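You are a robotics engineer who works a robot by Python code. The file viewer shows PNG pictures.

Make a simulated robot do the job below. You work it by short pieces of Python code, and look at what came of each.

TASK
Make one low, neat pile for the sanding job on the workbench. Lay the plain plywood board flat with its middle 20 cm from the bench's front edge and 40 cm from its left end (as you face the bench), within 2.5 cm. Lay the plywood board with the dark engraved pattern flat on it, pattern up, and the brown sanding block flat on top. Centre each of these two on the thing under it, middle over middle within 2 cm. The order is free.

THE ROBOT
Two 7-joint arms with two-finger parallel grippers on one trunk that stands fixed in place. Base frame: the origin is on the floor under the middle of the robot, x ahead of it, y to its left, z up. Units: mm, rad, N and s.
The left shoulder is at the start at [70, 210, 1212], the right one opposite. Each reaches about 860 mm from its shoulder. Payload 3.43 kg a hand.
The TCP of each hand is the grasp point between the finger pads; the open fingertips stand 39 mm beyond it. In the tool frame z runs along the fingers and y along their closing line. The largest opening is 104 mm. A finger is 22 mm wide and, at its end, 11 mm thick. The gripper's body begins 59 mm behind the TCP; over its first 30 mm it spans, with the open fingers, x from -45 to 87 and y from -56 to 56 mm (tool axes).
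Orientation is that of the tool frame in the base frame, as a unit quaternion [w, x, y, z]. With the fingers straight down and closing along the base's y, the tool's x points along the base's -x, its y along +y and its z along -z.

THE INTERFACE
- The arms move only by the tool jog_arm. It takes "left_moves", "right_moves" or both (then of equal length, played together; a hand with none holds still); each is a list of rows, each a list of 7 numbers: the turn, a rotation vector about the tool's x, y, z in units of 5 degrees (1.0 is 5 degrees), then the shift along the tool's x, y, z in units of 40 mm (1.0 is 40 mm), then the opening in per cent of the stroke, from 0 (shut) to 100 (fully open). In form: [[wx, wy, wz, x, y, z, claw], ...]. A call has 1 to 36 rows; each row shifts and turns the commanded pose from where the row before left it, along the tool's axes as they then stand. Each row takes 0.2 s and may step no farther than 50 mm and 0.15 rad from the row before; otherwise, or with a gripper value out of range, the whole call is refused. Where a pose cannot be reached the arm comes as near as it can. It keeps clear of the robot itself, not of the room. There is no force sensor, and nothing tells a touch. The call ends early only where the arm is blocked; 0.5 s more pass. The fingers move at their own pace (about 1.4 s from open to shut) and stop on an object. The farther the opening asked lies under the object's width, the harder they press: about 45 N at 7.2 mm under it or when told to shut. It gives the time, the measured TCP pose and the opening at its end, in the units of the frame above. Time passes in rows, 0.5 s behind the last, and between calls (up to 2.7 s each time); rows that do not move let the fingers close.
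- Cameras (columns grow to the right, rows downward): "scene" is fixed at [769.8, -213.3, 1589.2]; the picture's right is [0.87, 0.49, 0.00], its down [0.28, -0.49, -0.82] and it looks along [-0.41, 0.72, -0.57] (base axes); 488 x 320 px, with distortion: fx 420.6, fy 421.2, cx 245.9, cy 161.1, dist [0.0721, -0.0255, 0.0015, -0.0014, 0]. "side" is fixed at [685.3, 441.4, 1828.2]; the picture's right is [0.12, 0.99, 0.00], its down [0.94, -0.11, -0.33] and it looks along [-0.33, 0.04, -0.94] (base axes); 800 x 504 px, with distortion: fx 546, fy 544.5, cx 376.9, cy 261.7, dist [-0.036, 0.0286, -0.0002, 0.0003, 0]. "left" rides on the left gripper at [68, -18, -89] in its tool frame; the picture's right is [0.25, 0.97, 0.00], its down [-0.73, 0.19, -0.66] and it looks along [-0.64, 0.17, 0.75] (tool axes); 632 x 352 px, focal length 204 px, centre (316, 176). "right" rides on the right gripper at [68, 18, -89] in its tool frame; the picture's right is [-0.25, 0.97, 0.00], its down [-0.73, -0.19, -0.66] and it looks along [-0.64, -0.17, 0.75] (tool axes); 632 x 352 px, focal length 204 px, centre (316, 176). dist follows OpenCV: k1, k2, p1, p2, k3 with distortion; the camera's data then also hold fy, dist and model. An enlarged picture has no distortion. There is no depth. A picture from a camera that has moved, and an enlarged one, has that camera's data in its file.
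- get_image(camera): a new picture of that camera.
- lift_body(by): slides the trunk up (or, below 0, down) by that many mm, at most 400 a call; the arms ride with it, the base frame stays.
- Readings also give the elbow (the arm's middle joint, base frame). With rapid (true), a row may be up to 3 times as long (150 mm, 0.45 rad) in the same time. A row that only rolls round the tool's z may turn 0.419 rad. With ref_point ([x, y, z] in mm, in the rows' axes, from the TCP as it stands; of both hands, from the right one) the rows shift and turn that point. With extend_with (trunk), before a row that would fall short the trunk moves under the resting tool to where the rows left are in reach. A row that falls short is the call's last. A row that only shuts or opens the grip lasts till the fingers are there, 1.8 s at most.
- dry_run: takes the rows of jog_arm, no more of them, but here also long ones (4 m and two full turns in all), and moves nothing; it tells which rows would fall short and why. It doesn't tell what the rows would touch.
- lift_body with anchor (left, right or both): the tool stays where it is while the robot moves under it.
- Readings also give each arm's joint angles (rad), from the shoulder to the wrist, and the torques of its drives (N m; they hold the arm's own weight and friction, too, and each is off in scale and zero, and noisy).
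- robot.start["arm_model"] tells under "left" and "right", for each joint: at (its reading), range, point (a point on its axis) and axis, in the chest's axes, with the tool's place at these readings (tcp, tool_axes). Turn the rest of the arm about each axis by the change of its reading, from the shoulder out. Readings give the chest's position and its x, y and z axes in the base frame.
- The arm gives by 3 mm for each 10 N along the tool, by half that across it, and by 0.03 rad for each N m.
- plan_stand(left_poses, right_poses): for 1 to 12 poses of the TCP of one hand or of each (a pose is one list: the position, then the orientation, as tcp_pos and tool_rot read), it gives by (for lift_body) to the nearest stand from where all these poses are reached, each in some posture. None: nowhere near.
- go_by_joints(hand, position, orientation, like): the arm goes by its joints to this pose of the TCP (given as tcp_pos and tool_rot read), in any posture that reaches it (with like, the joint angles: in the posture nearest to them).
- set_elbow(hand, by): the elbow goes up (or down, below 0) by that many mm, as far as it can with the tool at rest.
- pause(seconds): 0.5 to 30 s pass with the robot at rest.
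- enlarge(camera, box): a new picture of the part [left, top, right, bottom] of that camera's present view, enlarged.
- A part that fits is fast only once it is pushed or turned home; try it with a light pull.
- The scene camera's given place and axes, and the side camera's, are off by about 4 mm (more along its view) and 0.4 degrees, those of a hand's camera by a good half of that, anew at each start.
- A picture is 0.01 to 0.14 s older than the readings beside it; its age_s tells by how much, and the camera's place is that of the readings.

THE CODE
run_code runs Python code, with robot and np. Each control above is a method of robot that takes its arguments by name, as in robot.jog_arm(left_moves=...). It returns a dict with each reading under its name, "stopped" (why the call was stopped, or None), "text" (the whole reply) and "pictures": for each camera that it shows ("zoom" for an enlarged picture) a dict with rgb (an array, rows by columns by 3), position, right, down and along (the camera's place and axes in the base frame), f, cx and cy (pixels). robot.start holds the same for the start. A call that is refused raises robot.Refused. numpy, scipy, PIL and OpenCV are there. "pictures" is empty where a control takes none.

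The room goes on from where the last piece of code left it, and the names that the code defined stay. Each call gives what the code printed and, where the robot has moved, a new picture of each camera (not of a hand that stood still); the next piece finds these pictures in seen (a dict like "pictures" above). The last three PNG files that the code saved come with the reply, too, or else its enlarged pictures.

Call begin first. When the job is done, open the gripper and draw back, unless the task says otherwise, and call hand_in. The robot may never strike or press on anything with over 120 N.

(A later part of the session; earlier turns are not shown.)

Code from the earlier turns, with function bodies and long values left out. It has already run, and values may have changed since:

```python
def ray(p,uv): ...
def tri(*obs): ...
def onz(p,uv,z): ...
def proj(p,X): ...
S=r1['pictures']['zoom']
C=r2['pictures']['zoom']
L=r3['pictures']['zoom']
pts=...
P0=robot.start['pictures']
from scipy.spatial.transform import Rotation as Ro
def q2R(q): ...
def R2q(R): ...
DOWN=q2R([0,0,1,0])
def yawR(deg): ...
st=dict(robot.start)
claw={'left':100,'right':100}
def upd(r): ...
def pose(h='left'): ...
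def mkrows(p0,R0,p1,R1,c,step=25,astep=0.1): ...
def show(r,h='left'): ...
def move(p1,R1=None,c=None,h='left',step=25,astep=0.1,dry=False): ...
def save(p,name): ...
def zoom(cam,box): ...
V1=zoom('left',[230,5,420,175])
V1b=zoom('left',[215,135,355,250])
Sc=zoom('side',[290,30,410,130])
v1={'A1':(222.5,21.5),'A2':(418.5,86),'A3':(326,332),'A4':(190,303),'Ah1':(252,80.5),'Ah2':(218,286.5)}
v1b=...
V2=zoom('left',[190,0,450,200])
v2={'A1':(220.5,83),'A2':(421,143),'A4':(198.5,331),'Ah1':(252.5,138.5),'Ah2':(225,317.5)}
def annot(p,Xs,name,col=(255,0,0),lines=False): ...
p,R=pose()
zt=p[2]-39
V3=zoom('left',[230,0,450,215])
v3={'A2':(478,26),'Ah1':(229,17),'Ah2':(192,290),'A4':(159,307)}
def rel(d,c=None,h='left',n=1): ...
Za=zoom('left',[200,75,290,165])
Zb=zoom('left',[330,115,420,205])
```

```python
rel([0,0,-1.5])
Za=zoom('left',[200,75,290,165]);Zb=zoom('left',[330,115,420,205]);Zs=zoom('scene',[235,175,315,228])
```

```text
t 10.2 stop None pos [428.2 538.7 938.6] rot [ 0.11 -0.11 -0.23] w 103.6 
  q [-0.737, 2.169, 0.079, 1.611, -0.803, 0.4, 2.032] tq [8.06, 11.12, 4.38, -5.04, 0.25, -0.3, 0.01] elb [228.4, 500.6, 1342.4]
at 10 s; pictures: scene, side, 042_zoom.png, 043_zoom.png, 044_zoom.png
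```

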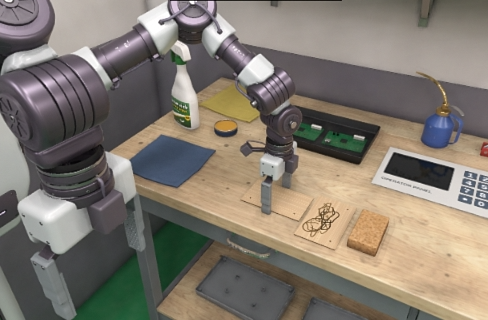

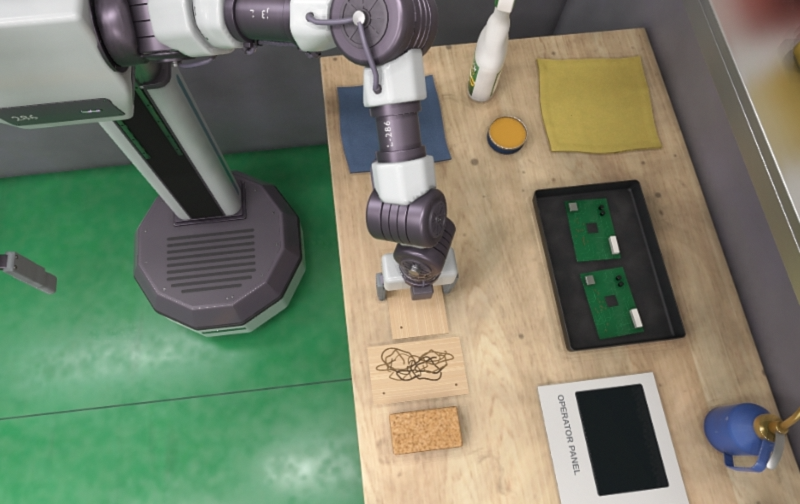

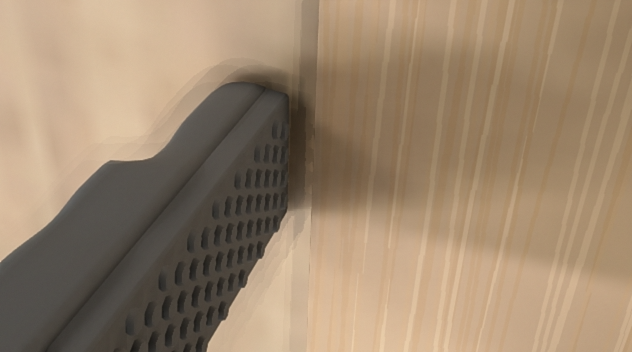

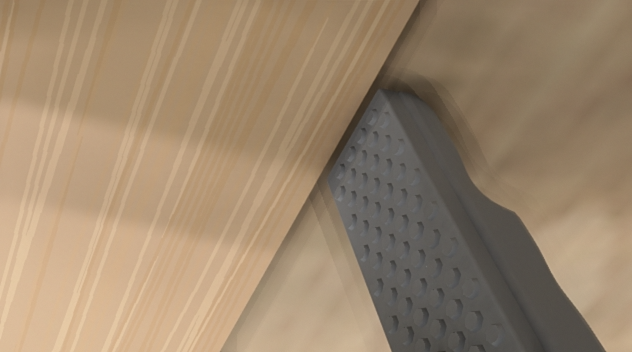

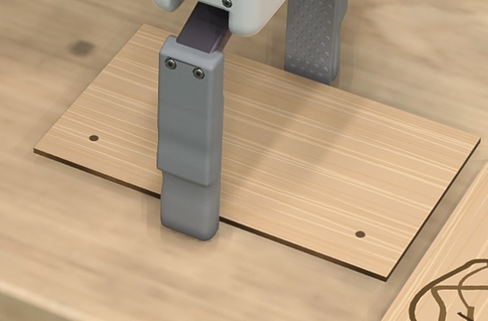

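```python
rel([0,0,0.5])
rel([0,0,0],c=86)
Za=zoom('left',[200,75,290,165]);Zb=zoom('left',[330,115,420,205]);Zs=zoom('scene',[235,175,315,228])
```

```text
t 10.5 stop None pos [428.2 538.7 938.5] rot [ 0.   -0.11 -0.23] w 103.6 
  q [-0.74, 2.169, 0.08, 1.609, -0.803, 0.401, 2.032] tq [7.95, 12.22, 4.08, -4.38, 0.17, -0.2, 0.05] elb [229.2, 503.3, 1340.6]
t 11.5 stop None pos [429.2 538.9 939.3] rot [ 0.23  0.34 -0.34] w 98.1 
  q [-0.747, 2.175, 0.082, 1.604, -0.803, 0.403, 2.032] tq [9.11, 11.52, 4.23, -5.26, 0.02, -0.03, -0.1] elb [232.2, 498.4, 1338.1]
at 12 s; pictures: scene, left, side, 048_zoom.png, 049_zoom.png, 050_zoom.png
```

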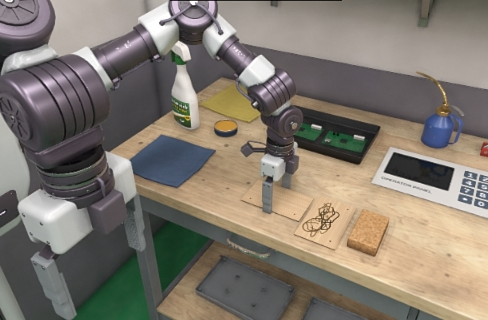

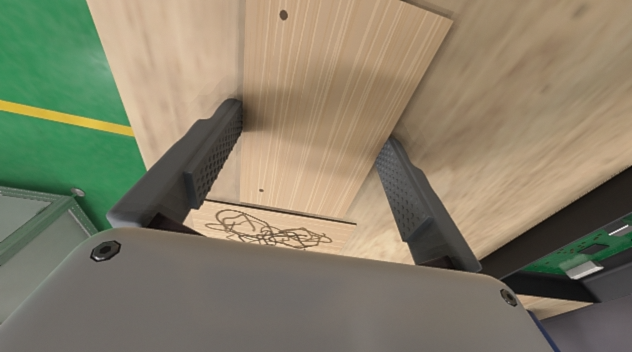

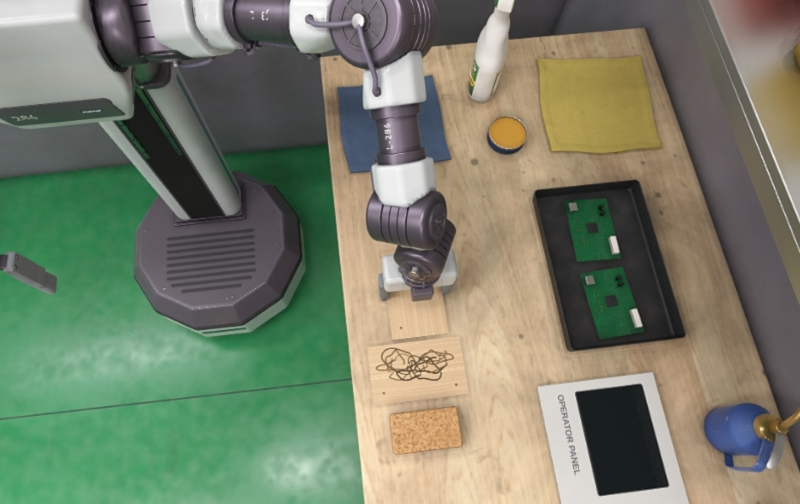

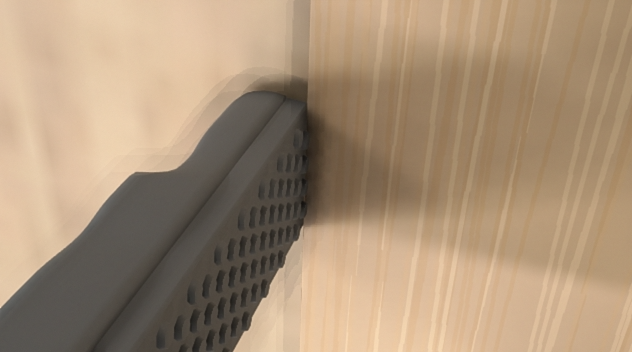

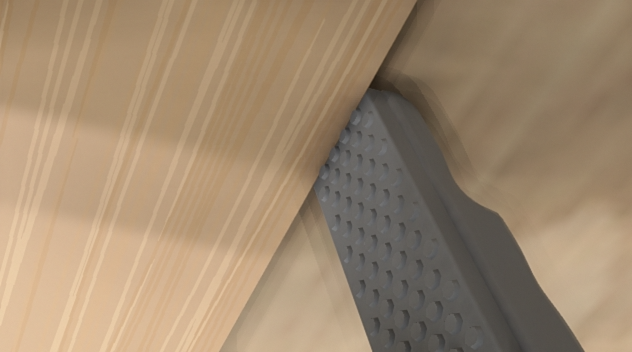

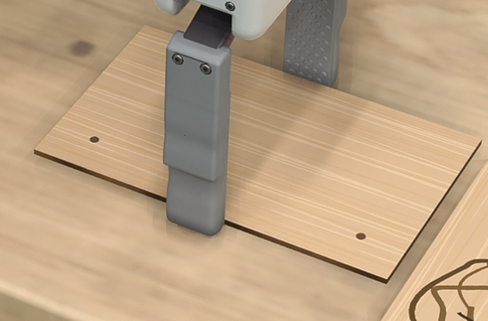

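```python
rel([0,0,15],n=5)
Zs=zoom('scene',[225,160,325,228])
for k in ('A1','A2','A3','A4'): print(k,onz(S,pts[k][0],903),onz(C,pts[k][1],903),onz(V1,v1[k],903))
print('corner',onz(Sc,(250,138),900))
Zc=zoom('scene',[100,70,260,190])
```

```text
t 12.9 stop None pos [429.1 538.  952.7] rot [ 0.11  0.34 -0.34] w 98.1 
  q [-0.702, 2.182, 0.07, 1.613, -0.831, 0.424, 2.025] tq [9.17, 13.75, 4.54, -4.89, -0.06, 0.14, -0.12] elb [222.9, 500.6, 1349.8]
A1 [343.94 489.87 903.  ] [351.92 494.85 903.  ] [350.79 489.79 903.  ]
A2 [345.41 586.78 903.  ] [349.56 594.51 903.  ] [351.3  587.72 903.  ]
A3 [504.86 586.22 903.  ] [510.67 593.32 903.  ] [511.32 589.06 903.  ]
A4 [504.51 489.72 903.  ] [511.79 498.14 903.  ] [511.  489.5 903. ]
corner [-104.85  413.53  900.  ]
at 13 s; pictures: scene, left, side, 053_zoom.png, 054_zoom.png
```

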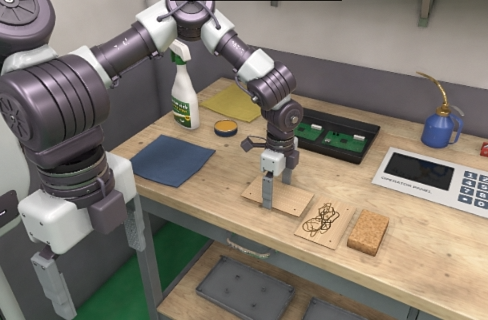

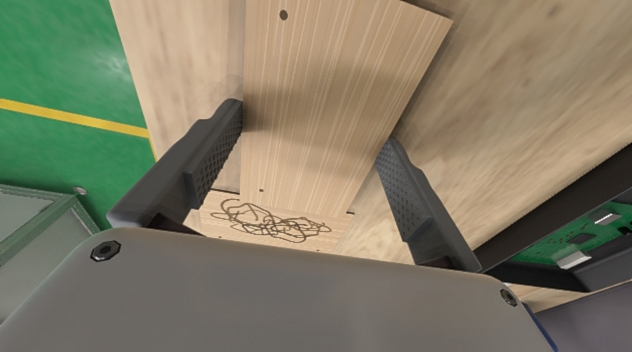

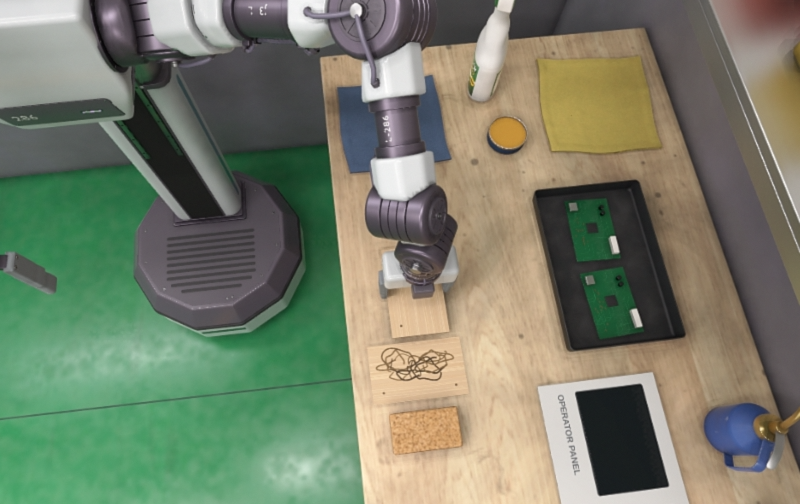

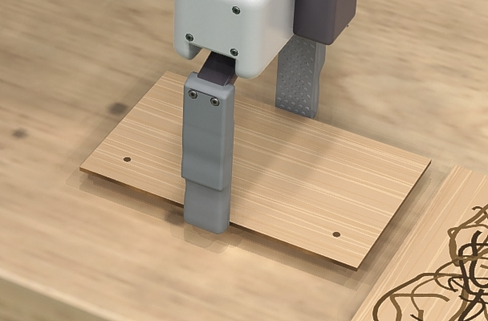

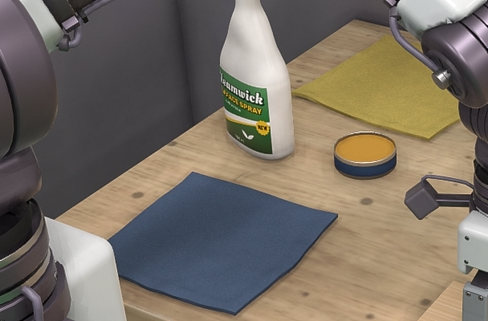

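```python
for uv in [(57,217),(200,122),(355,20)]: print('left end',onz(Zc,uv,900))
for uv in [(122,279),(210,319)]: print('front',onz(Zc,uv,900))
for uv in [(337,214),(236,312)]: print('cloth',onz(Zc,uv,902))
move([429,538,965],DOWN,step=6)
move([299,613,965],DOWN,dry=True)
r=move([299,613,962],DOWN,step=12)
```

```text
left end [-98.62 501.24 900.  ]
left end [-99.64 753.93 900.  ]
left end [ -99.2  1122.42  900.  ]
front [ 43.36 448.39 900.  ]
front [163.26 440.63 900.  ]
cloth [170.53 657.54 902.  ]
cloth [180.36 460.15 902.  ]
t 14.1 stop None pos [429.4 537.9 965.7] rot [ 0.11  0.   -0.23] w 98.1 
  q [-0.658, 2.185, 0.059, 1.627, -0.852, 0.429, 2.023] tq [9.33, 13.15, 4.53, -5.26, -0.01, 0.0, -0.05] elb [219.1, 499.3, 1356.2]
every row is in reach
t 17.1 stop None pos [298.  612.4 960.6] rot [ 0.23 -0.11  0.23] w 98.1 
  q [-0.066, 2.032, -0.55, 1.728, -0.888, 0.358, 1.747] tq [3.97, 20.7, 5.67, -3.94, -0.05, -0.05, -0.04] elb [103.3, 535.9, 1356.0]
at 17 s; pictures: scene, left, side
```

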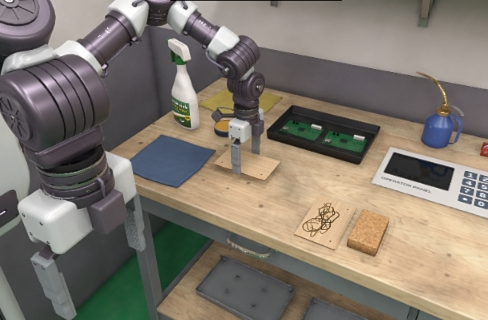

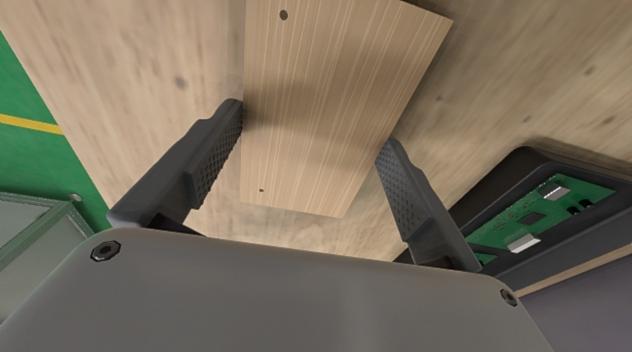

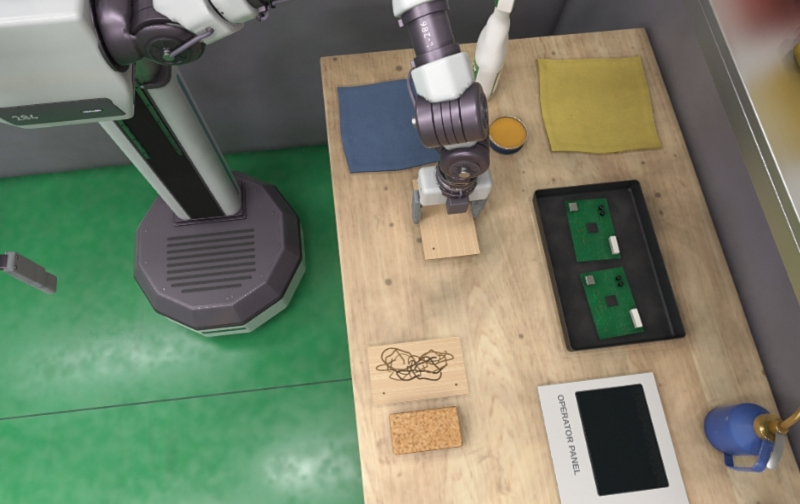

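```python
move([299.5,613,944],DOWN,step=5)
p,_=pose()
rel([0,0,940-p[2]],n=2)
rel([0,0,-1.5])
Zs=zoom('scene',[200,130,295,192])
```

```text
t 18.3 stop None pos [300.1 611.9 943.4] rot [-0.34 -0.11  0.34] w 98.1 
  q [-0.096, 1.995, -0.536, 1.71, -0.88, 0.337, 1.74] tq [4.79, 20.47, 5.29, -4.05, 0.07, 0.03, 0.0] elb [110.2, 542.6, 1340.2]
t 19.0 stop None pos [299.8 611.8 940.4] rot [-0.34 -0.11  0.34] w 98.1 
  q [-0.103, 1.988, -0.531, 1.707, -0.878, 0.33, 1.74] tq [4.82, 19.61, 5.08, -4.11, 0.1, -0.02, -0.02] elb [110.2, 538.4, 1337.7]
t 19.6 stop None pos [300.4 612.9 939.1] rot [-0.34 -0.11  0.34] w 98.1 
  q [-0.108, 1.984, -0.527, 1.703, -0.878, 0.33, 1.737] tq [4.11, 20.13, 5.97, -4.42, 0.02, -0.05, -0.07] elb [107.9, 538.5, 1335.9]
at 20 s; pictures: scene, left, side, 063_zoom.png
```

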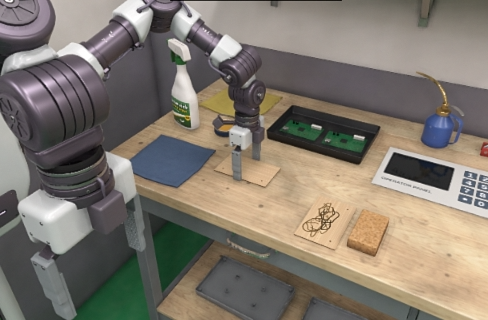

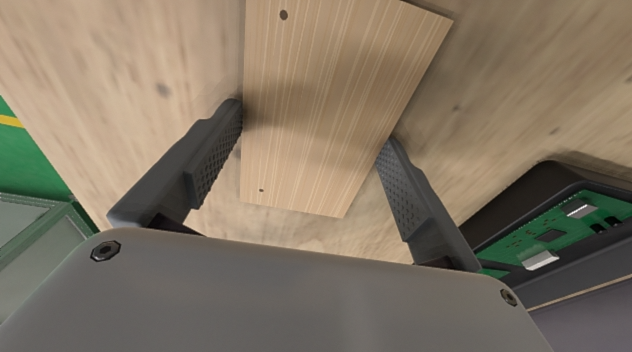

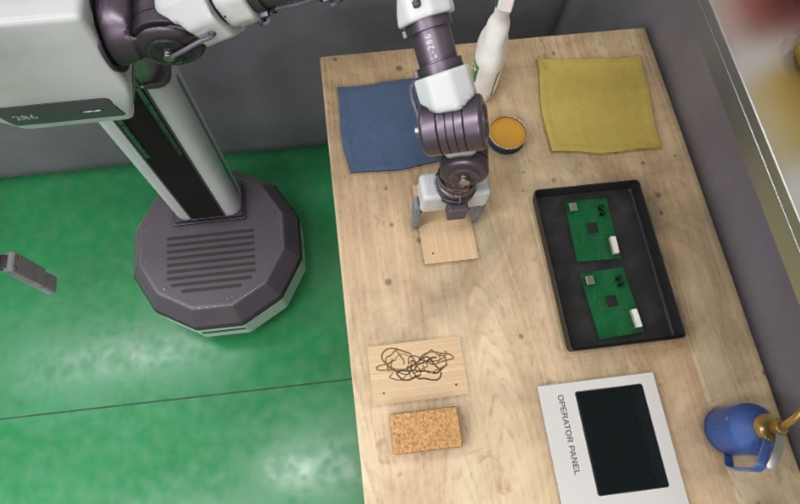

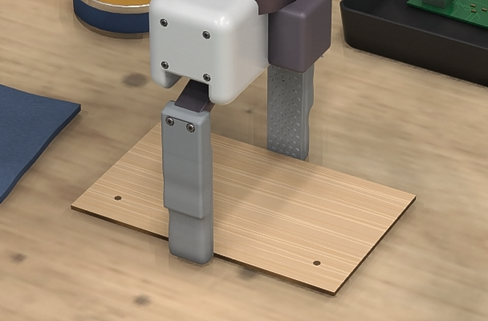

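```python
rel([0,0,-0.7])
rel([0,0,0],c=100)
rel([0,0,12],n=3)
r=move([300,613,1040],DOWN)
Zl=zoom('left',[200,0,460,200])
```

```text
t 20.0 stop None pos [300.  612.9 938.8] rot [-0.34 -0.23  0.34] w 98.1 
  q [-0.106, 1.983, -0.531, 1.703, -0.878, 0.33, 1.737] tq [4.87, 19.83, 5.25, -4.23, 0.07, -0.09, -0.1] elb [107.9, 538.5, 1335.9]
t 20.7 stop None pos [299.7 611.5 940.8] rot [-0.23  0.    0.34] w 103.5 
  q [-0.11, 1.984, -0.525, 1.705, -0.88, 0.328, 1.74] tq [3.74, 20.16, 5.35, -4.47, 0.07, -0.34, -0.04] elb [107.9, 538.5, 1335.9]
t 21.8 stop None pos [300.  613.1 951.6] rot [-0.34 -0.11  0.34] w 103.9 
  q [-0.101, 2.016, -0.543, 1.712, -0.866, 0.356, 1.745] tq [4.19, 19.92, 5.04, -4.71, -0.08, 0.11, -0.1] elb [109.3, 537.4, 1348.7]
t 23.0 stop None pos [ 298.9  613.  1041.1] rot [ 0.11  0.23 -0.23] w 103.9 
  q [-0.002, 2.18, -0.527, 1.719, -0.963, 0.525, 1.717] tq [4.17, 18.49, 5.14, -5.8, -0.01, 0.18, -0.07] elb [96.9, 510.8, 1403.4]
at 23 s; pictures: scene, left, side, 069_zoom.png
```

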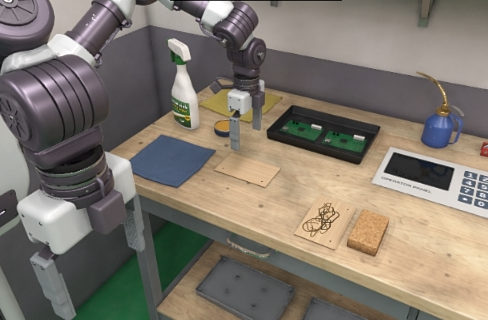

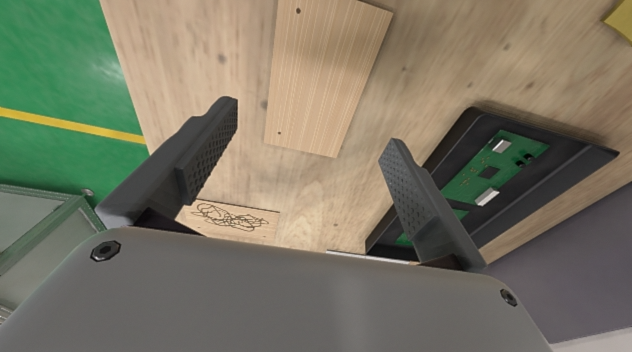

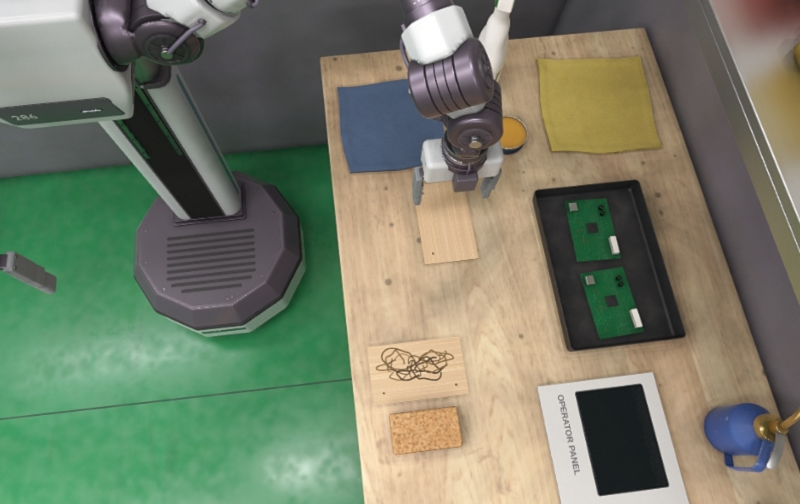

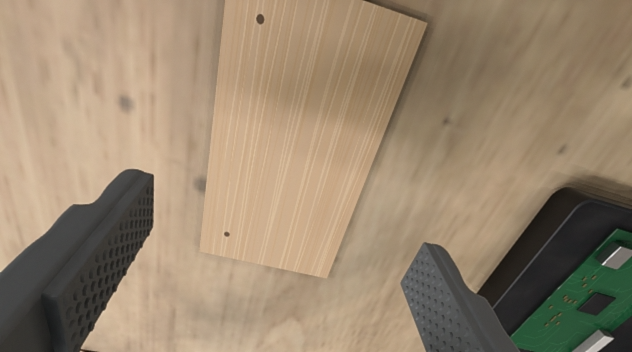

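```python
for uv in [(427,22),(328,278),(200,251)]: print('A',onz(Zl,uv,903))
for k in ('B1','B2','B3','B4'): print(k,onz(S,pts[k][0],903),onz(C,pts[k][1],903),onz(V1b,v1b[k],903))
print('block bottom',[onz(V1b,uv,900) for uv in [(197,212),(373,241)]],[onz(C,uv,900) for uv in [(330,232),(406,260)]])
for z in (925,930,935):
    print(z,[onz(S,uv,z) for uv in [(334,386),(477,370),(490,455),(344,472)]])
    print(z,[onz(C,uv,z) for uv in [(331,212),(373,130),(446,152),(408,238)]])
    print(z,[onz(V1b,uv,z) for uv in [(184,238),(373,267),(352,331),(180,304)]])
move([566,524,1040],yawR(-90),dry=True)
print(robot.plan_stand(left_poses=[[566,524,939]+R2q(yawR(-90)),[670,524,950]+R2q(yawR(-90)),[740,524,950]+R2q(yawR(-90)),[300,613,950]+R2q(yawR(0))])['text'])
```

```text
A [223.13 663.09 903.  ]
A [382.79 664.57 903.  ]
A [383.21 566.35 903.  ]
B1 [512.14 444.79 903.  ] [520.4  449.29 903.  ] [518.9  444.11 903.  ]
B2 [513.61 603.91 903.  ] [514.96 607.6  903.  ] [519.61 603.83 903.  ]
B3 [611.09 603.22 903.  ] [617.36 609.91 903.  ] [618.79 605.49 903.  ]
B4 [610.12 445.08 903.  ] [617.13 451.91 903.  ] [616.3  442.67 903.  ]
block bottom [array([639.76, 467.68, 900.  ]), array([639.51, 576.02, 900.  ])] [array([635.47, 475.79, 900.  ]), array([697.92, 476.31, 900.  ])]
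925 [array([628.27, 466.98, 925.  ]), array([629.18, 577.49, 925.  ]), array([691.32, 577.04, 925.  ]), array([690.61, 466.8 , 925.  ])]
925 [array([633.96, 472.37, 925.  ]), array([633.71, 586.97, 925.  ]), array([696.44, 589.84, 925.  ]), array([695.57, 474.78, 925.  ])]
925 [array([633.3 , 466.67, 925.  ]), array([632.28, 575.69, 925.  ]), array([704.64, 577.22, 925.  ]), array([701.54, 465.67, 925.  ])]
930 [array([628.59, 466.83, 930.  ]), array([629.49, 576.73, 930.  ]), array([691.29, 576.29, 930.  ]), array([690.58, 466.66, 930.  ])]
930 [array([634.98, 467.21, 930.  ]), array([634.74, 580.95, 930.  ]), array([696.99, 583.8 , 930.  ]), array([696.13, 469.6 , 930.  ])]
930 [array([626.55, 467.88, 930.  ]), array([625.55, 574.46, 930.  ]), array([696.3 , 575.96, 930.  ]), array([693.27, 466.9 , 930.  ])]
935 [array([628.91, 466.69, 935.  ]), array([629.8 , 575.98, 935.  ]), array([691.26, 575.54, 935.  ]), array([690.55, 466.52, 935.  ])]
935 [array([636.  , 462.04, 935.  ]), array([635.76, 574.93, 935.  ]), array([697.54, 577.75, 935.  ]), array([696.69, 464.42, 935.  ])]
935 [array([619.79, 469.09, 935.  ]), array([618.83, 573.24, 935.  ]), array([687.96, 574.71, 935.  ]), array([685.  , 468.12, 935.  ])]
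every row is in reach
by: None
at 23 s; pictures: scene, side
```

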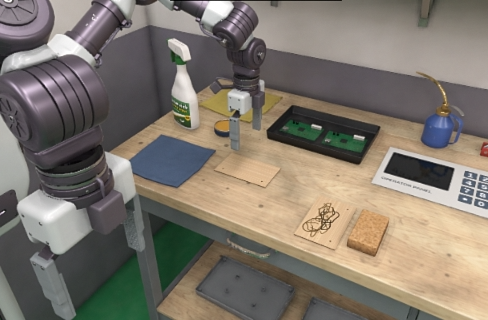

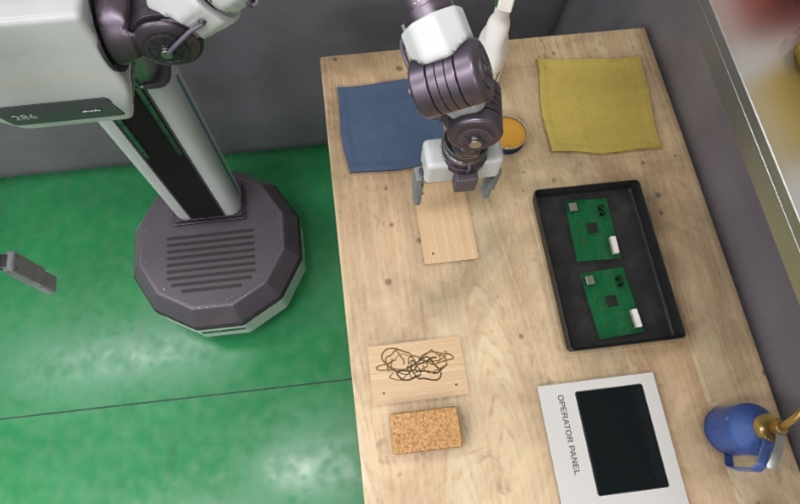

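```python
def stand(p,R): return robot.plan_stand(left_poses=[list(map(float,p))+[float(a) for a in R2q(R)]])['text']
print('B',stand([566,524,939],yawR(-90)),stand([566,524,939],yawR(90)))
for y in (522,495):
  for t in (0,15,25,35,45):
    R=Ro.from_euler('x',t,degrees=True)*yawR(-90)
    z=R.apply([0,0,1])
    p=np.array([665.5,y,912])-z*32
    print(y,t,z,p,stand(p,R))
move([566,524,940],yawR(-90),dry=True)
move([665,522,945],yawR(-90),dry=True)
```

```text
B by: 0.0 by: 0.0
522 0 [ 0.  0. -1.] [665.5 522.  944. ] by: None
522 15 [ 0.    0.26 -0.97] [665.5  513.72 942.91] by: None
522 25 [ 0.    0.42 -0.91] [665.5  508.48 941.  ] by: None
522 35 [-0.    0.57 -0.82] [665.5  503.65 938.21] by: -100.0
522 45 [ 0.    0.71 -0.71] [665.5  499.37 934.63] by: -100.0
495 0 [ 0.  0. -1.] [665.5 495.  944. ] by: None
495 15 [ 0.    0.26 -0.97] [665.5  486.72 942.91] by: None
495 25 [ 0.    0.42 -0.91] [665.5  481.48 941.  ] by: -100.0
495 35 [-0.    0.57 -0.82] [665.5  476.65 938.21] by: -100.0
495 45 [ 0.    0.71 -0.71] [665.5  472.37 934.63] by: -100.0
every row is in reach
left hand would fall short: row 13, 14, 15, 16 (row 13: joint 1, 2 at its end (1 is at the shoulder); short by 16.0 mm and 0.07 rad; no clear posture reaches the last pose from here; it does with the tool turned by [0.367, -0.367, 0.0] rad about the base axes; with extend_with the robot looks for a place from which the rows are in reach)
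at 23 s; pictures: scene, side
```

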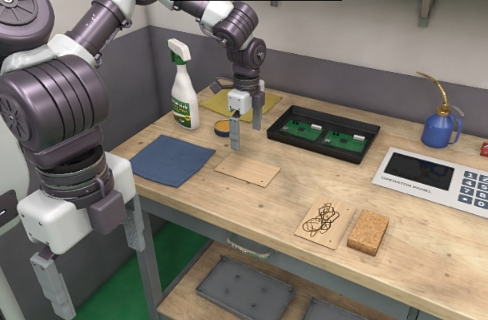

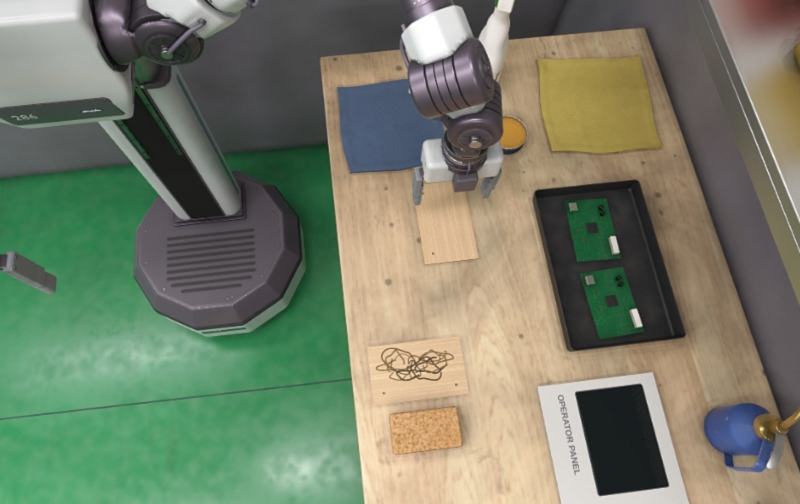

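```python
move([450,530,1060],yawR(-45))
r=upd(robot.lift_body(by=-100,anchor='left'));show(r);print(r['right_tcp_pos'],r['chest position'])
def path_dry(wps,h='left'):
    p,R=pose(h);rows=[]
    for p1,R1 in wps:
        rows+=mkrows(p,R,p1,R1,claw[h],45,0.14);p,R=np.array(p1,float),R1
    print(len(rows),robot.dry_run(**{h+'_moves':rows})['text'])
def tiltR(t,yaw=-90): return Ro.from_euler('x',t,degrees=True)*yawR(yaw)
for t in (35,40,45):
    path_dry([([600,470,1030],tiltR(t)),([665.5,500,1000],tiltR(t)),([665.5,500,942],tiltR(t)),([665.5,500,990],tiltR(t)),([440,480,990],tiltR(t)),([440,480,942],tiltR(t))])
```

```text
t 25.2 stop None pos [ 450.9  527.6 1058.3] rot [  0.     0.   -45.03] w 103.9 
  q [-0.522, 2.405, -0.093, 1.581, -0.763, 0.686, 1.297] tq [9.34, 13.76, 3.62, -6.73, 0.05, 0.03, -0.17] elb [225.2, 449.4, 1422.5]
t 27.2 stop None pos [ 451.3  529.  1059.2] rot [ -0.12  -0.12 -45.03] w 103.9 
  q [-0.41, 2.534, -0.136, 1.463, -0.876, 0.922, 1.183] tq [8.97, 12.19, 3.28, -7.56, 0.1, -0.03, 0.02] elb [212.4, 415.9, 1367.2]
[446.6, 2.1, 1115.9] [3.8, 1.5, 1114.3]
22 left hand would fall short: row 5, 6, 7, 8, 9, 10 (row 5: joint 2, 5 at its end (1 is at the shoulder); short by 21.0 mm and 0.122 rad; another posture of the arm reaches the last pose; with extend_with the robot looks for a place from which the rows are in reach)
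22 left hand would fall short: row 4, 5, 6, 7, 8, 9, 10 (row 4: joint 2, 5 at its end (1 is at the shoulder); short by 7.0 mm and 0.035 rad; another posture of the arm reaches the last pose; with extend_with the robot looks for a place from which the rows are in reach)
22 left hand would fall short: row 4, 5, 6, 7, 8, 9, 10 (row 4: joint 2, 5 at its end (1 is at the shoulder); short by 11.0 mm and 0.07 rad; another posture of the arm reaches the last pose; with extend_with the robot looks for a place from which the rows are in reach)
at 27 s; pictures: scene, right, left, side
```

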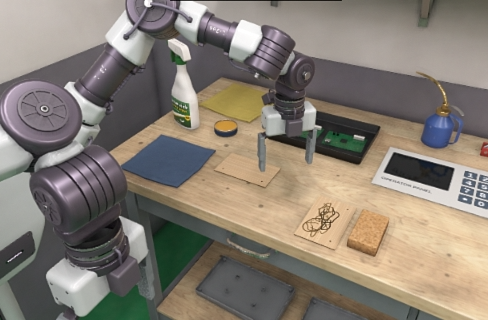

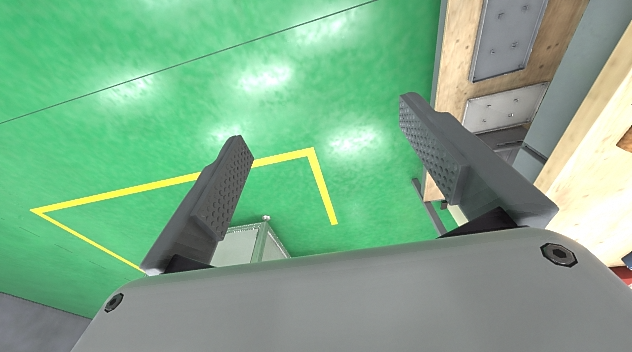

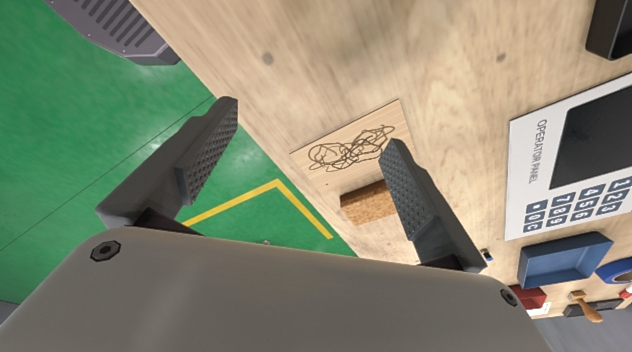

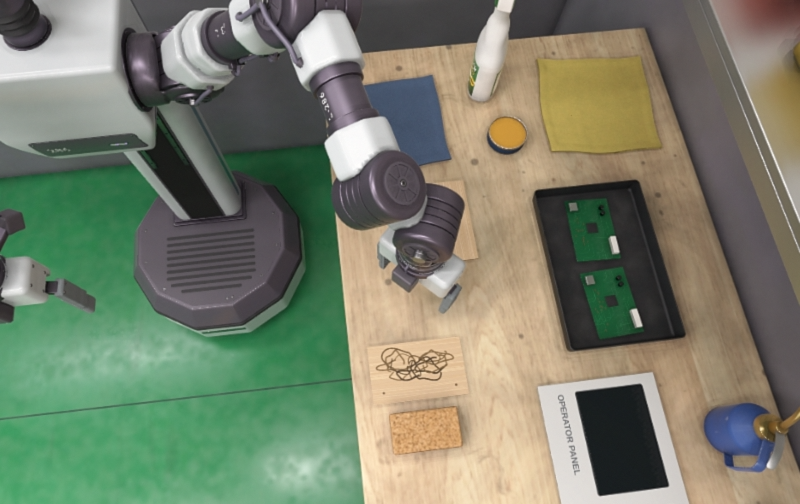

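```python
from scipy.optimize import least_squares
M=robot.start['arm_model']['left']
q0=np.array(M['at']);rng=np.array(M['range']);PT=np.array(M['point']);AX=np.array(M['axis']);AX/=np.linalg.norm(AX,axis=1)[:,None]
T0=np.array(M['tcp']);RT=Ro.from_matrix(np.array(M['tool_axes']).T)
def fk(q,chest=None,full=False):
    if chest is None:chest=np.array(st['chest position'])
    Rc=np.array(st['chest axes']).T
    R=np.eye(3);t=np.zeros(3);pts_=[]
    for i in range(7):
        pts_.append(chest+Rc@(R@PT[i]+t))
        Ri=Ro.from_rotvec(AX[i]*(q[i]-q0[i])).as_matrix()
        t=R@(PT[i]-Ri@PT[i])+t;R=R@Ri
    p=chest+Rc@(R@T0+t);Rr=Ro.from_matrix(Rc@R)*RT
    return (p,Rr,np.array(pts_)) if full else (p,Rr)
p,R=fk(st['left_joint angles']);print(p,pose()[0],(R*pose()[1].inv()).as_rotvec())
def ik(p,R,qi,chest=None,margin=0.05):
    def f(q):
        a,b=fk(q,chest);return np.r_[a-p,200*(b*R.inv()).as_rotvec()]
    lo,hi=rng[:,0]+margin,rng[:,1]-margin
    s=least_squares(f,np.clip(qi,lo+1e-3,hi-1e-3),bounds=(lo,hi),max_nfev=60)
    return s.x,np.linalg.norm(s.fun)
rs=np.random.RandomState(0)
for t in (35,45):
  for i in range(24):
    q,e=ik(np.array([665.5,500,942.]),tiltR(t),rs.uniform(rng[:,0],rng[:,1]))
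    if e<1: print(t,q,fk(q,full=True)[2][3],fk(q,full=True)[2][5])
```

```text
[ 447.45  526.14 1061.18] [ 451.3  529.  1059.2] [ 0. -0. -0.]
35 [ 1.6   0.39 -0.78  0.09 -1.06 -1.36 -0.83] [ 405.77  325.22 1147.4 ] [ 665.58  385.66 1105.48]
35 [ 1.3   0.47 -0.29  0.66 -0.78 -1.81 -1.16] [ 387.28  361.06 1055.18] [ 665.56  385.67 1105.5 ]
35 [ 1.22  0.48 -0.32  0.8  -0.43 -1.85 -1.46] [ 380.82  362.76 1030.55] [ 665.53  385.69 1105.51]
35 [ 1.21  0.48 -0.33  0.81 -0.4  -1.85 -1.49] [ 380.39  362.86 1029.16] [ 665.53  385.69 1105.51]
35 [ 1.29  0.47 -0.29  0.66 -0.77 -1.81 -1.16] [ 387.16  361.09 1054.67] [ 665.56  385.67 1105.5 ]
35 [ 1.88  0.06  2.51  0.85 -0.02  0.93  1.33] [ 414.56  249.07 1198.36] [ 665.51  385.53 1105.4 ]
35 [ 1.48  0.2  -0.39  0.08  1.06 -1.35 -2.78] [ 421.67  269.61 1110.16] [ 665.42  385.65 1105.48]
35 [1.67 0.32 2.19 0.09 1.06 1.18 2.31] [ 399.57  344.99 1128.9 ] [ 665.47  385.58 1105.43]
35 [1.72 0.19 1.98 0.37 1.04 0.94 2.27] [ 411.84  303.43 1154.09] [ 665.43  385.56 1105.42]
35 [ 1.19  0.48 -0.4   0.85 -0.15 -1.86 -1.68] [ 378.35  363.1  1022.45] [ 665.51  385.69 1105.51]
35 [ 1.19  0.48 -0.41  0.85 -0.11 -1.86 -1.72] [ 378.21  362.99 1021.82] [ 665.51  385.69 1105.51]
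35 [1.84 0.04 2.26 0.81 0.4  0.92 1.66] [ 417.06  247.7  1188.08] [ 665.47  385.53 1105.4 ]
35 [1.8  0.06 2.12 0.72 0.66 0.9  1.87] [ 418.2   255.54 1177.35] [ 665.45  385.54 1105.4 ]
45 [ 1.45  0.44 -0.67  0.41 -1.13 -1.62 -0.71] [ 400.24  343.3  1099.44] [ 665.59  359.   1083.14]
45 [ 1.33  0.47 -0.49  0.62 -0.96 -1.78 -0.91] [ 390.81  356.3  1062.63] [ 665.58  359.01 1083.15]
45 [ 1.19  0.51 -0.72  0.9   0.24 -1.85 -1.9 ] [ 374.61  366.25 1015.6 ] [ 665.49  359.03 1083.17]
45 [1.65 0.14 1.68 0.28 1.17 0.83 2.5 ] [ 416.81  289.77 1137.93] [ 665.41  358.94 1083.08]
45 [ 1.6   0.34 -1.06  0.1  -1.16 -1.25 -0.62] [ 413.73  301.64 1139.34] [ 665.59  358.99 1083.13]
45 [ 1.73 -0.06  1.96  0.82  0.6   0.83  1.9 ] [ 424.24  215.22 1157.58] [ 665.45  358.91 1083.05]
45 [ 1.3   0.47 -0.47  0.67 -0.89 -1.8  -0.98] [ 388.13  358.56 1053.42] [ 665.57  359.01 1083.15]
45 [ 1.31  0.47 -0.47  0.65 -0.92 -1.79 -0.94] [ 389.44  357.5  1057.81] [ 665.58  359.01 1083.15]
45 [ 1.19  0.51 -0.76  0.88  0.36 -1.85 -2.  ] [ 376.36  363.63 1016.88] [ 665.48  359.03 1083.17]
45 [ 1.18  0.51 -0.55  0.89 -0.26 -1.85 -1.51] [ 374.36  368.25 1018.1 ] [ 665.53  359.03 1083.17]
at 27 s; pictures: none, as the robot has not moved
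```

```python
print('bottle top',tri((P0['side'],(506,3)),(seen['scene'],(180,42))),'base',onz(P0['side'],(480,88),900))
def ikm(p,R,qi,chest=None):
    mid=rng.mean(1);half=(rng[:,1]-rng[:,0])/2
    def f(q):
        a,b=fk(q,chest);return np.r_[a-p,200*(b*R.inv()).as_rotvec(),1.0*((q-mid)/half)**4]
    s=least_squares(f,np.clip(qi,rng[:,0]+.02,rng[:,1]-.02),bounds=(rng[:,0]+.01,rng[:,1]-.01),max_nfev=100)
    return s.x,np.linalg.norm(s.fun[:6])
seeds={'a':[1.3,0.47,-0.29,0.66,-0.78,-1.81,-1.16],'b':[1.84,0.04,2.26,0.81,0.4,0.92,1.66],'c':[2.37,0.5,1.77,1.56,1.0,0.8,2.0],'d':[2.2,0.6,-1.5,1.3,1.0,-0.8,-1.0]}
for name,s in seeds.items():
  q=np.array(s);print(name)
  for p,R in [([665.5,500,942],tiltR(35)),([665.5,500,990],tiltR(35)),([550,480,990],tiltR(35)),([440,480,942],tiltR(35)),([500,500,1000],tiltR(0)),([566,524,939],tiltR(0)),([430,570,960],yawR(-45)),([300,613,942],yawR(0)),([300,613,1000],yawR(0))]:
    q,e=ikm(np.array(p,float),R,q);print('  ',p,q,round(e,1),fk(q,full=True)[2][3])
```

```text
bottle top (array([  49.1,  708.7, 1183.7]), [14.3, 14.3]) base [ 10.03 731.62 900.  ]
a
   [665.5, 500, 942] [ 1.45  0.46 -0.46  0.38 -1.04 -1.64 -0.89] 0.0 [ 395.98  353.65 1103.34]
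   [665.5, 500, 990] [ 1.55  0.45 -0.44  0.34 -1.04 -1.7  -0.93] 0.0 [ 397.05  350.2  1134.82]
   [550, 480, 990] [ 1.66  0.45 -0.19  0.04 -1.46 -2.   -0.54] 62.0 [ 389.71  356.9  1171.2 ]
   [440, 480, 942] [ 1.52  0.54 -0.14  0.04 -1.46 -2.   -0.55] 142.4 [ 377.49  389.34 1128.92]
   [500, 500, 1000] [ 1.64  0.7   0.36  0.04 -1.26 -2.   -1.  ] 79.0 [ 333.2   445.17 1161.05]
   [566, 524, 939] [ 1.55  0.68  0.35  0.04 -1.46 -1.91 -0.8 ] 3.7 [ 340.51  440.41 1136.9 ]
   [430, 570, 960] [ 1.53  0.9   0.45  0.04 -1.46 -2.   -0.23] 79.1 [ 282.87  494.51 1132.6 ]
   [300, 613, 942] [ 1.37  1.16  0.6   0.04 -1.46 -2.    0.28] 117.1 [ 200.32  540.78 1113.69]
   [300, 613, 1000] [ 1.65  1.16  0.33  0.04 -1.26 -2.    0.11] 131.9 [ 201.88  537.84 1153.7 ]
b
   [665.5, 500, 942] [1.76 0.09 2.02 0.61 0.85 0.89 2.05] 0.0 [ 417.71  269.1  1167.83]
   [665.5, 500, 990] [1.85 0.11 2.07 0.6  0.83 0.98 1.99] 0.0 [ 411.38  272.9  1196.5 ]
   [550, 480, 990] [ 1.97 -0.28  1.92  1.53  0.68  0.51  1.61] 0.0 [ 396.1   139.22 1241.69]
   [440, 480, 942] [ 1.61 -0.39  1.41  1.98  1.1   0.08  1.5 ] 0.0 [ 409.73  100.9  1132.24]
   [500, 500, 1000] [2.23 0.2  2.1  1.35 1.05 0.77 1.56] 0.0 [ 350.63  304.73 1312.9 ]
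   [566, 524, 939] [2.01 0.4  2.3  0.87 1.08 0.87 1.8 ] 0.0 [ 367.13  368.48 1230.9 ]
   [430, 570, 960] [2.21 0.33 2.   1.45 0.97 0.67 2.06] 0.0 [ 339.96  351.08 1299.4 ]
   [300, 613, 942] [2.33 0.46 1.85 1.71 0.82 0.57 2.41] 0.0 [ 298.37  392.77 1317.67]
   [300, 613, 1000] [2.44 0.41 1.79 1.68 0.84 0.71 2.44] 0.0 [ 278.4   376.85 1350.27]
c
   [665.5, 500, 942] [1.76 0.09 2.02 0.61 0.85 0.89 2.05] 0.0 [ 417.71  269.1  1167.83]
   [665.5, 500, 990] [1.85 0.11 2.07 0.6  0.83 0.98 1.99] 0.0 [ 411.38  272.9  1196.5 ]
   [550, 480, 990] [ 1.97 -0.28  1.92  1.53  0.68  0.51  1.61] 0.0 [ 396.1   139.22 1241.69]
   [440, 480, 942] [ 1.61 -0.39  1.41  1.98  1.1   0.08  1.5 ] 0.0 [ 409.73  100.9  1132.24]
   [500, 500, 1000] [2.23 0.2  2.1  1.35 1.05 0.77 1.56] 0.0 [ 350.63  304.73 1312.9 ]
   [566, 524, 939] [2.01 0.4  2.3  0.87 1.08 0.87 1.8 ] 0.0 [ 367.13  368.48 1230.9 ]
   [430, 570, 960] [2.21 0.33 2.   1.45 0.97 0.67 2.06] 0.0 [ 339.96  351.08 1299.4 ]
   [300, 613, 942] [2.33 0.46 1.85 1.71 0.82 0.57 2.41] 0.0 [ 298.37  392.77 1317.67]
   [300, 613, 1000] [2.44 0.41 1.79 1.68 0.84 0.71 2.44] 0.0 [ 278.4   376.85 1350.27]
d
   [665.5, 500, 942] [ 1.43  0.46 -0.43  0.42 -1.02 -1.67 -0.91] 0.0 [ 394.89  355.46 1096.96]
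   [665.5, 500, 990] [ 1.55  0.45 -0.44  0.34 -1.04 -1.7  -0.93] 0.0 [ 397.05  350.2  1134.82]
   [550, 480, 990] [ 1.66  0.45 -0.19  0.04 -1.46 -2.   -0.54] 62.0 [ 389.71  356.9  1171.2 ]
   [440, 480, 942] [ 1.52  0.54 -0.14  0.04 -1.46 -2.   -0.55] 142.4 [ 377.49  389.34 1128.92]
   [500, 500, 1000] [ 1.64  0.7   0.36  0.04 -1.26 -2.   -1.  ] 79.0 [ 333.2   445.17 1161.05]
   [566, 524, 939] [ 1.55  0.68  0.35  0.04 -1.46 -1.91 -0.8 ] 3.7 [ 340.51  440.41 1136.9 ]
   [430, 570, 960] [ 1.53  0.9   0.45  0.04 -1.46 -2.   -0.23] 79.1 [ 282.87  494.51 1132.6 ]
   [300, 613, 942] [ 1.37  1.16  0.6   0.04 -1.46 -2.    0.28] 117.1 [ 200.32  540.78 1113.69]
   [300, 613, 1000] [ 1.65  1.16  0.33  0.04 -1.26 -2.    0.11] 131.9 [ 201.88  537.84 1153.7 ]
at 27 s; pictures: none, as the robot has not moved
```

```python
qa=np.array(st['left_joint angles'])
ch=np.array(st['chest position'])
for pt,Rt in [([480,450,1060],yawR(-60)),([450,530,1060],yawR(-45))]:
  qb,e=ikm(np.array(pt,float),Rt,np.array([2.23,0.2,2.1,1.35,1.05,0.77,1.56]));print(qb,e)
  for s in np.linspace(0,1,9):
    p,R,P=fk(qa+(qb-qa)*s,full=True);print(round(s,2),'tcp',p.round(),'z',R.apply([0,0,1]),'elb',P[3].round(),'wr',P[5].round())
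for z in (1350,1400,1450,1500): print(z,onz(P0['side'],(690,0),z),onz(P0['side'],(798,200),z))
o,d=ray(P0['scene'],(425,22));print('bracket on wall',o+d*(1120-o[1])/d[1])
```

```text
[2.39 0.06 2.09 1.52 1.04 0.84 2.07] 0.0020455690421613574
0.0 tcp [ 447.  526. 1061.] z [ 0.  0. -1.] elb [ 213.  415. 1368.] wr [ 447.  526. 1261.]
0.12 tcp [ 512.  455. 1205.] z [ 0.57 -0.42 -0.71] elb [ 114.  488. 1331.] wr [ 398.  538. 1346.]
0.25 tcp [ 436.  423. 1427.] z [ 0.71 -0.7  -0.  ] elb [  59.  539. 1248.] wr [ 294.  562. 1428.]
0.38 tcp [ 202.  466. 1563.] z [ 0.27 -0.73  0.62] elb [  70.  563. 1153.] wr [ 148.  613. 1439.]
0.5 tcp [ -51.  571. 1488.] z [-0.46 -0.53  0.71] elb [ 140.  557. 1089.] wr [  41.  677. 1346.]
0.62 tcp [-137.  677. 1245.] z [-0.95 -0.22  0.24] elb [ 240.  521. 1084.] wr [  52.  721. 1198.]
0.75 tcp [  11.  713. 1014.] z [-0.9   0.02 -0.43] elb [ 327.  454. 1146.] wr [ 190.  708. 1100.]
0.88 tcp [279. 633. 951.] z [-0.46  0.09 -0.88] elb [ 360.  363. 1254.] wr [ 371.  616. 1127.]
1.0 tcp [ 480.  450. 1060.] z [ 0.  0. -1.] elb [ 322.  255. 1363.] wr [ 480.  450. 1260.]
[2.42 0.24 2.04 1.42 0.98 0.91 2.19] 0.002753297106058912
0.0 tcp [ 447.  526. 1061.] z [ 0.  0. -1.] elb [ 213.  415. 1368.] wr [ 447.  526. 1261.]
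0.12 tcp [ 512.  457. 1212.] z [ 0.58 -0.4  -0.71] elb [ 113.  483. 1338.] wr [ 397.  536. 1355.]
0.25 tcp [ 433.  424. 1436.] z [ 0.73 -0.68 -0.03] elb [  55.  533. 1262.] wr [ 287.  560. 1442.]
0.38 tcp [ 198.  461. 1575.] z [ 0.32 -0.74  0.59] elb [  56.  560. 1173.] wr [ 135.  610. 1457.]
0.5 tcp [ -64.  558. 1509.] z [-0.4  -0.58  0.71] elb [ 114.  562. 1107.] wr [  15.  675. 1367.]
0.62 tcp [-171.  667. 1272.] z [-0.91 -0.31  0.27] elb [ 206.  538. 1095.] wr [  11.  728. 1217.]
0.75 tcp [ -46.  723. 1032.] z [-0.92 -0.06 -0.39] elb [ 291.  487. 1147.] wr [ 138.  734. 1108.]
0.88 tcp [221. 678. 952.] z [-0.51  0.05 -0.86] elb [ 331.  412. 1247.] wr [ 322.  669. 1123.]
1.0 tcp [ 450.  530. 1060.] z [ 0.  0. -1.] elb [ 306.  319. 1358.] wr [ 450.  530. 1260.]
1350 [ 245.66  849.4  1350.  ] [ 501.61  877.37 1350.  ]
1400 [ 291.63  806.74 1400.  ] [ 520.82  831.78 1400.  ]
1450 [ 337.6   764.08 1450.  ] [ 540.03  786.2  1450.  ]
1500 [ 383.56  721.42 1500.  ] [ 559.23  740.62 1500.  ]
bracket on wall [ 606.47 1120.   1219.52]
at 27 s; pictures: none, as the robot has not moved
```

```python
r=upd(robot.lift_body(by=280));show(r);print(r['chest position'])
r=move([400,450,1300],yawR(-45))
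qb,e=ikm(np.array([420,420,1300.]),yawR(-60),np.array([2.23,0.2,2.1,1.35,1.05,0.77,1.56]));print(qb,e)
```

```text
t 31.1 stop None pos [ 451.3  529.1 1337.1] rot [ -0.24  -0.12 -45.03] w 103.9 
  q [-0.408, 2.534, -0.138, 1.463, -0.876, 0.925, 1.182] tq [9.77, 13.12, 3.24, -7.94, -0.03, 0.08, -0.02] elb [210.6, 414.4, 1644.4]
[5.2, 3.6, 1391.3]
t 32.6 stop None pos [ 399.7  448.7 1301.1] rot [  0.24  -0.12 -45.03] w 103.9 
  q [-0.239, 2.344, 0.119, 1.913, -1.093, 0.62, 1.429] tq [6.99, 13.12, 5.41, -6.61, 0.05, 0.14, -0.05] elb [161.1, 462.9, 1629.7]
[ 2.37 -0.1   1.99  1.9   0.99  0.65  1.84] 0.0021958521935061073
at 33 s; pictures: scene, right, left, side
```

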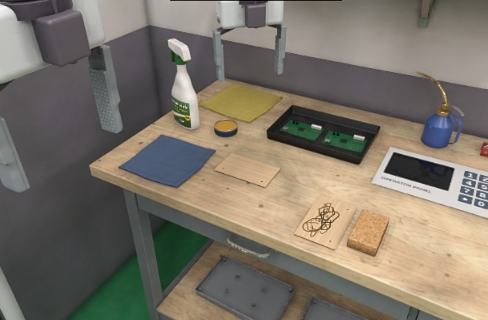

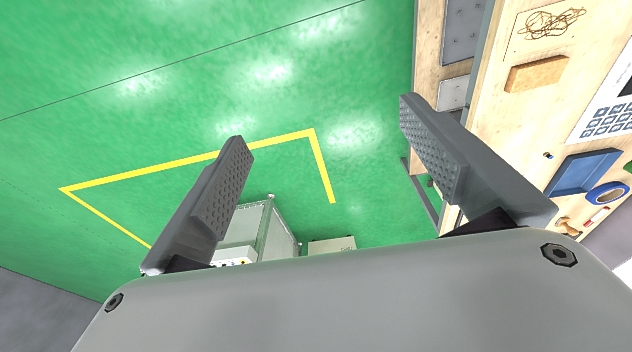

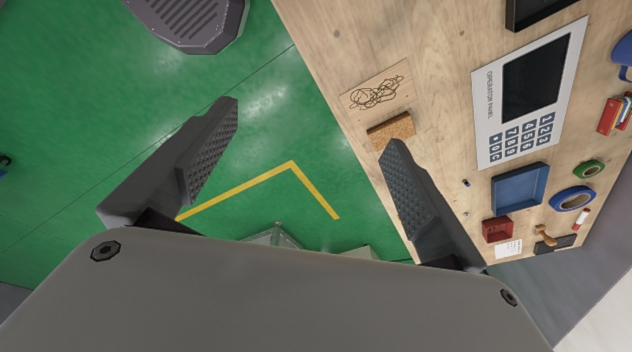

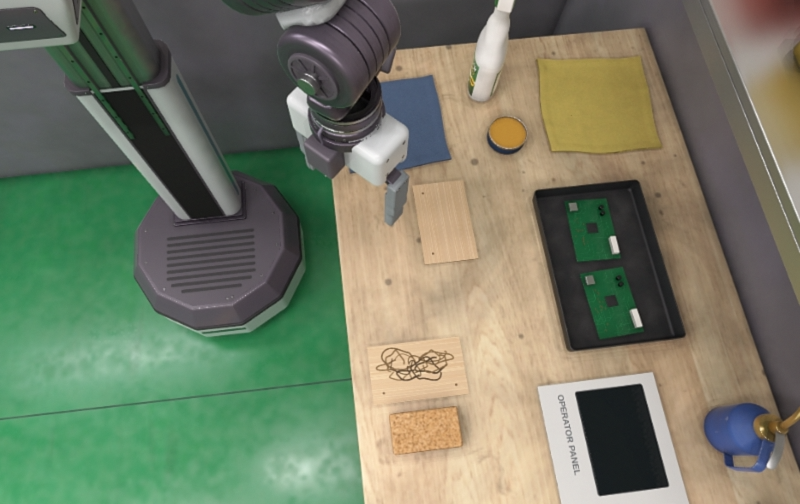

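```python
pr,Rr=pose('right')
r=move(pr+np.array([-20,-160,0]),h='right',dry=True)
if 'every row' in r['text']: move(pr+np.array([-20,-160,0]),h='right')
try:
    r=upd(robot.go_by_joints(hand='left',position=[420,420,1300],orientation=[float(a) for a in R2q(yawR(-60))],like=[float(a) for a in qb]));show(r);print(r['text'])
except robot.Refused as e: print('refused',e)
```

```text
every row is in reach
t 35.2 stop None pos [ 424.3 -160.  1392.9] rot [0.   0.11 0.  ] w 104.0 
  q [2.569, 0.473, -2.03, 1.93, -1.321, 0.826, 2.925] tq [13.62, -3.41, 3.54, -5.66, 0.08, 0.29, 0.12] elb [258.3, -349.0, 1662.4]
refused it found no way there; nothing moved
at 35 s; pictures: scene, right, side
```

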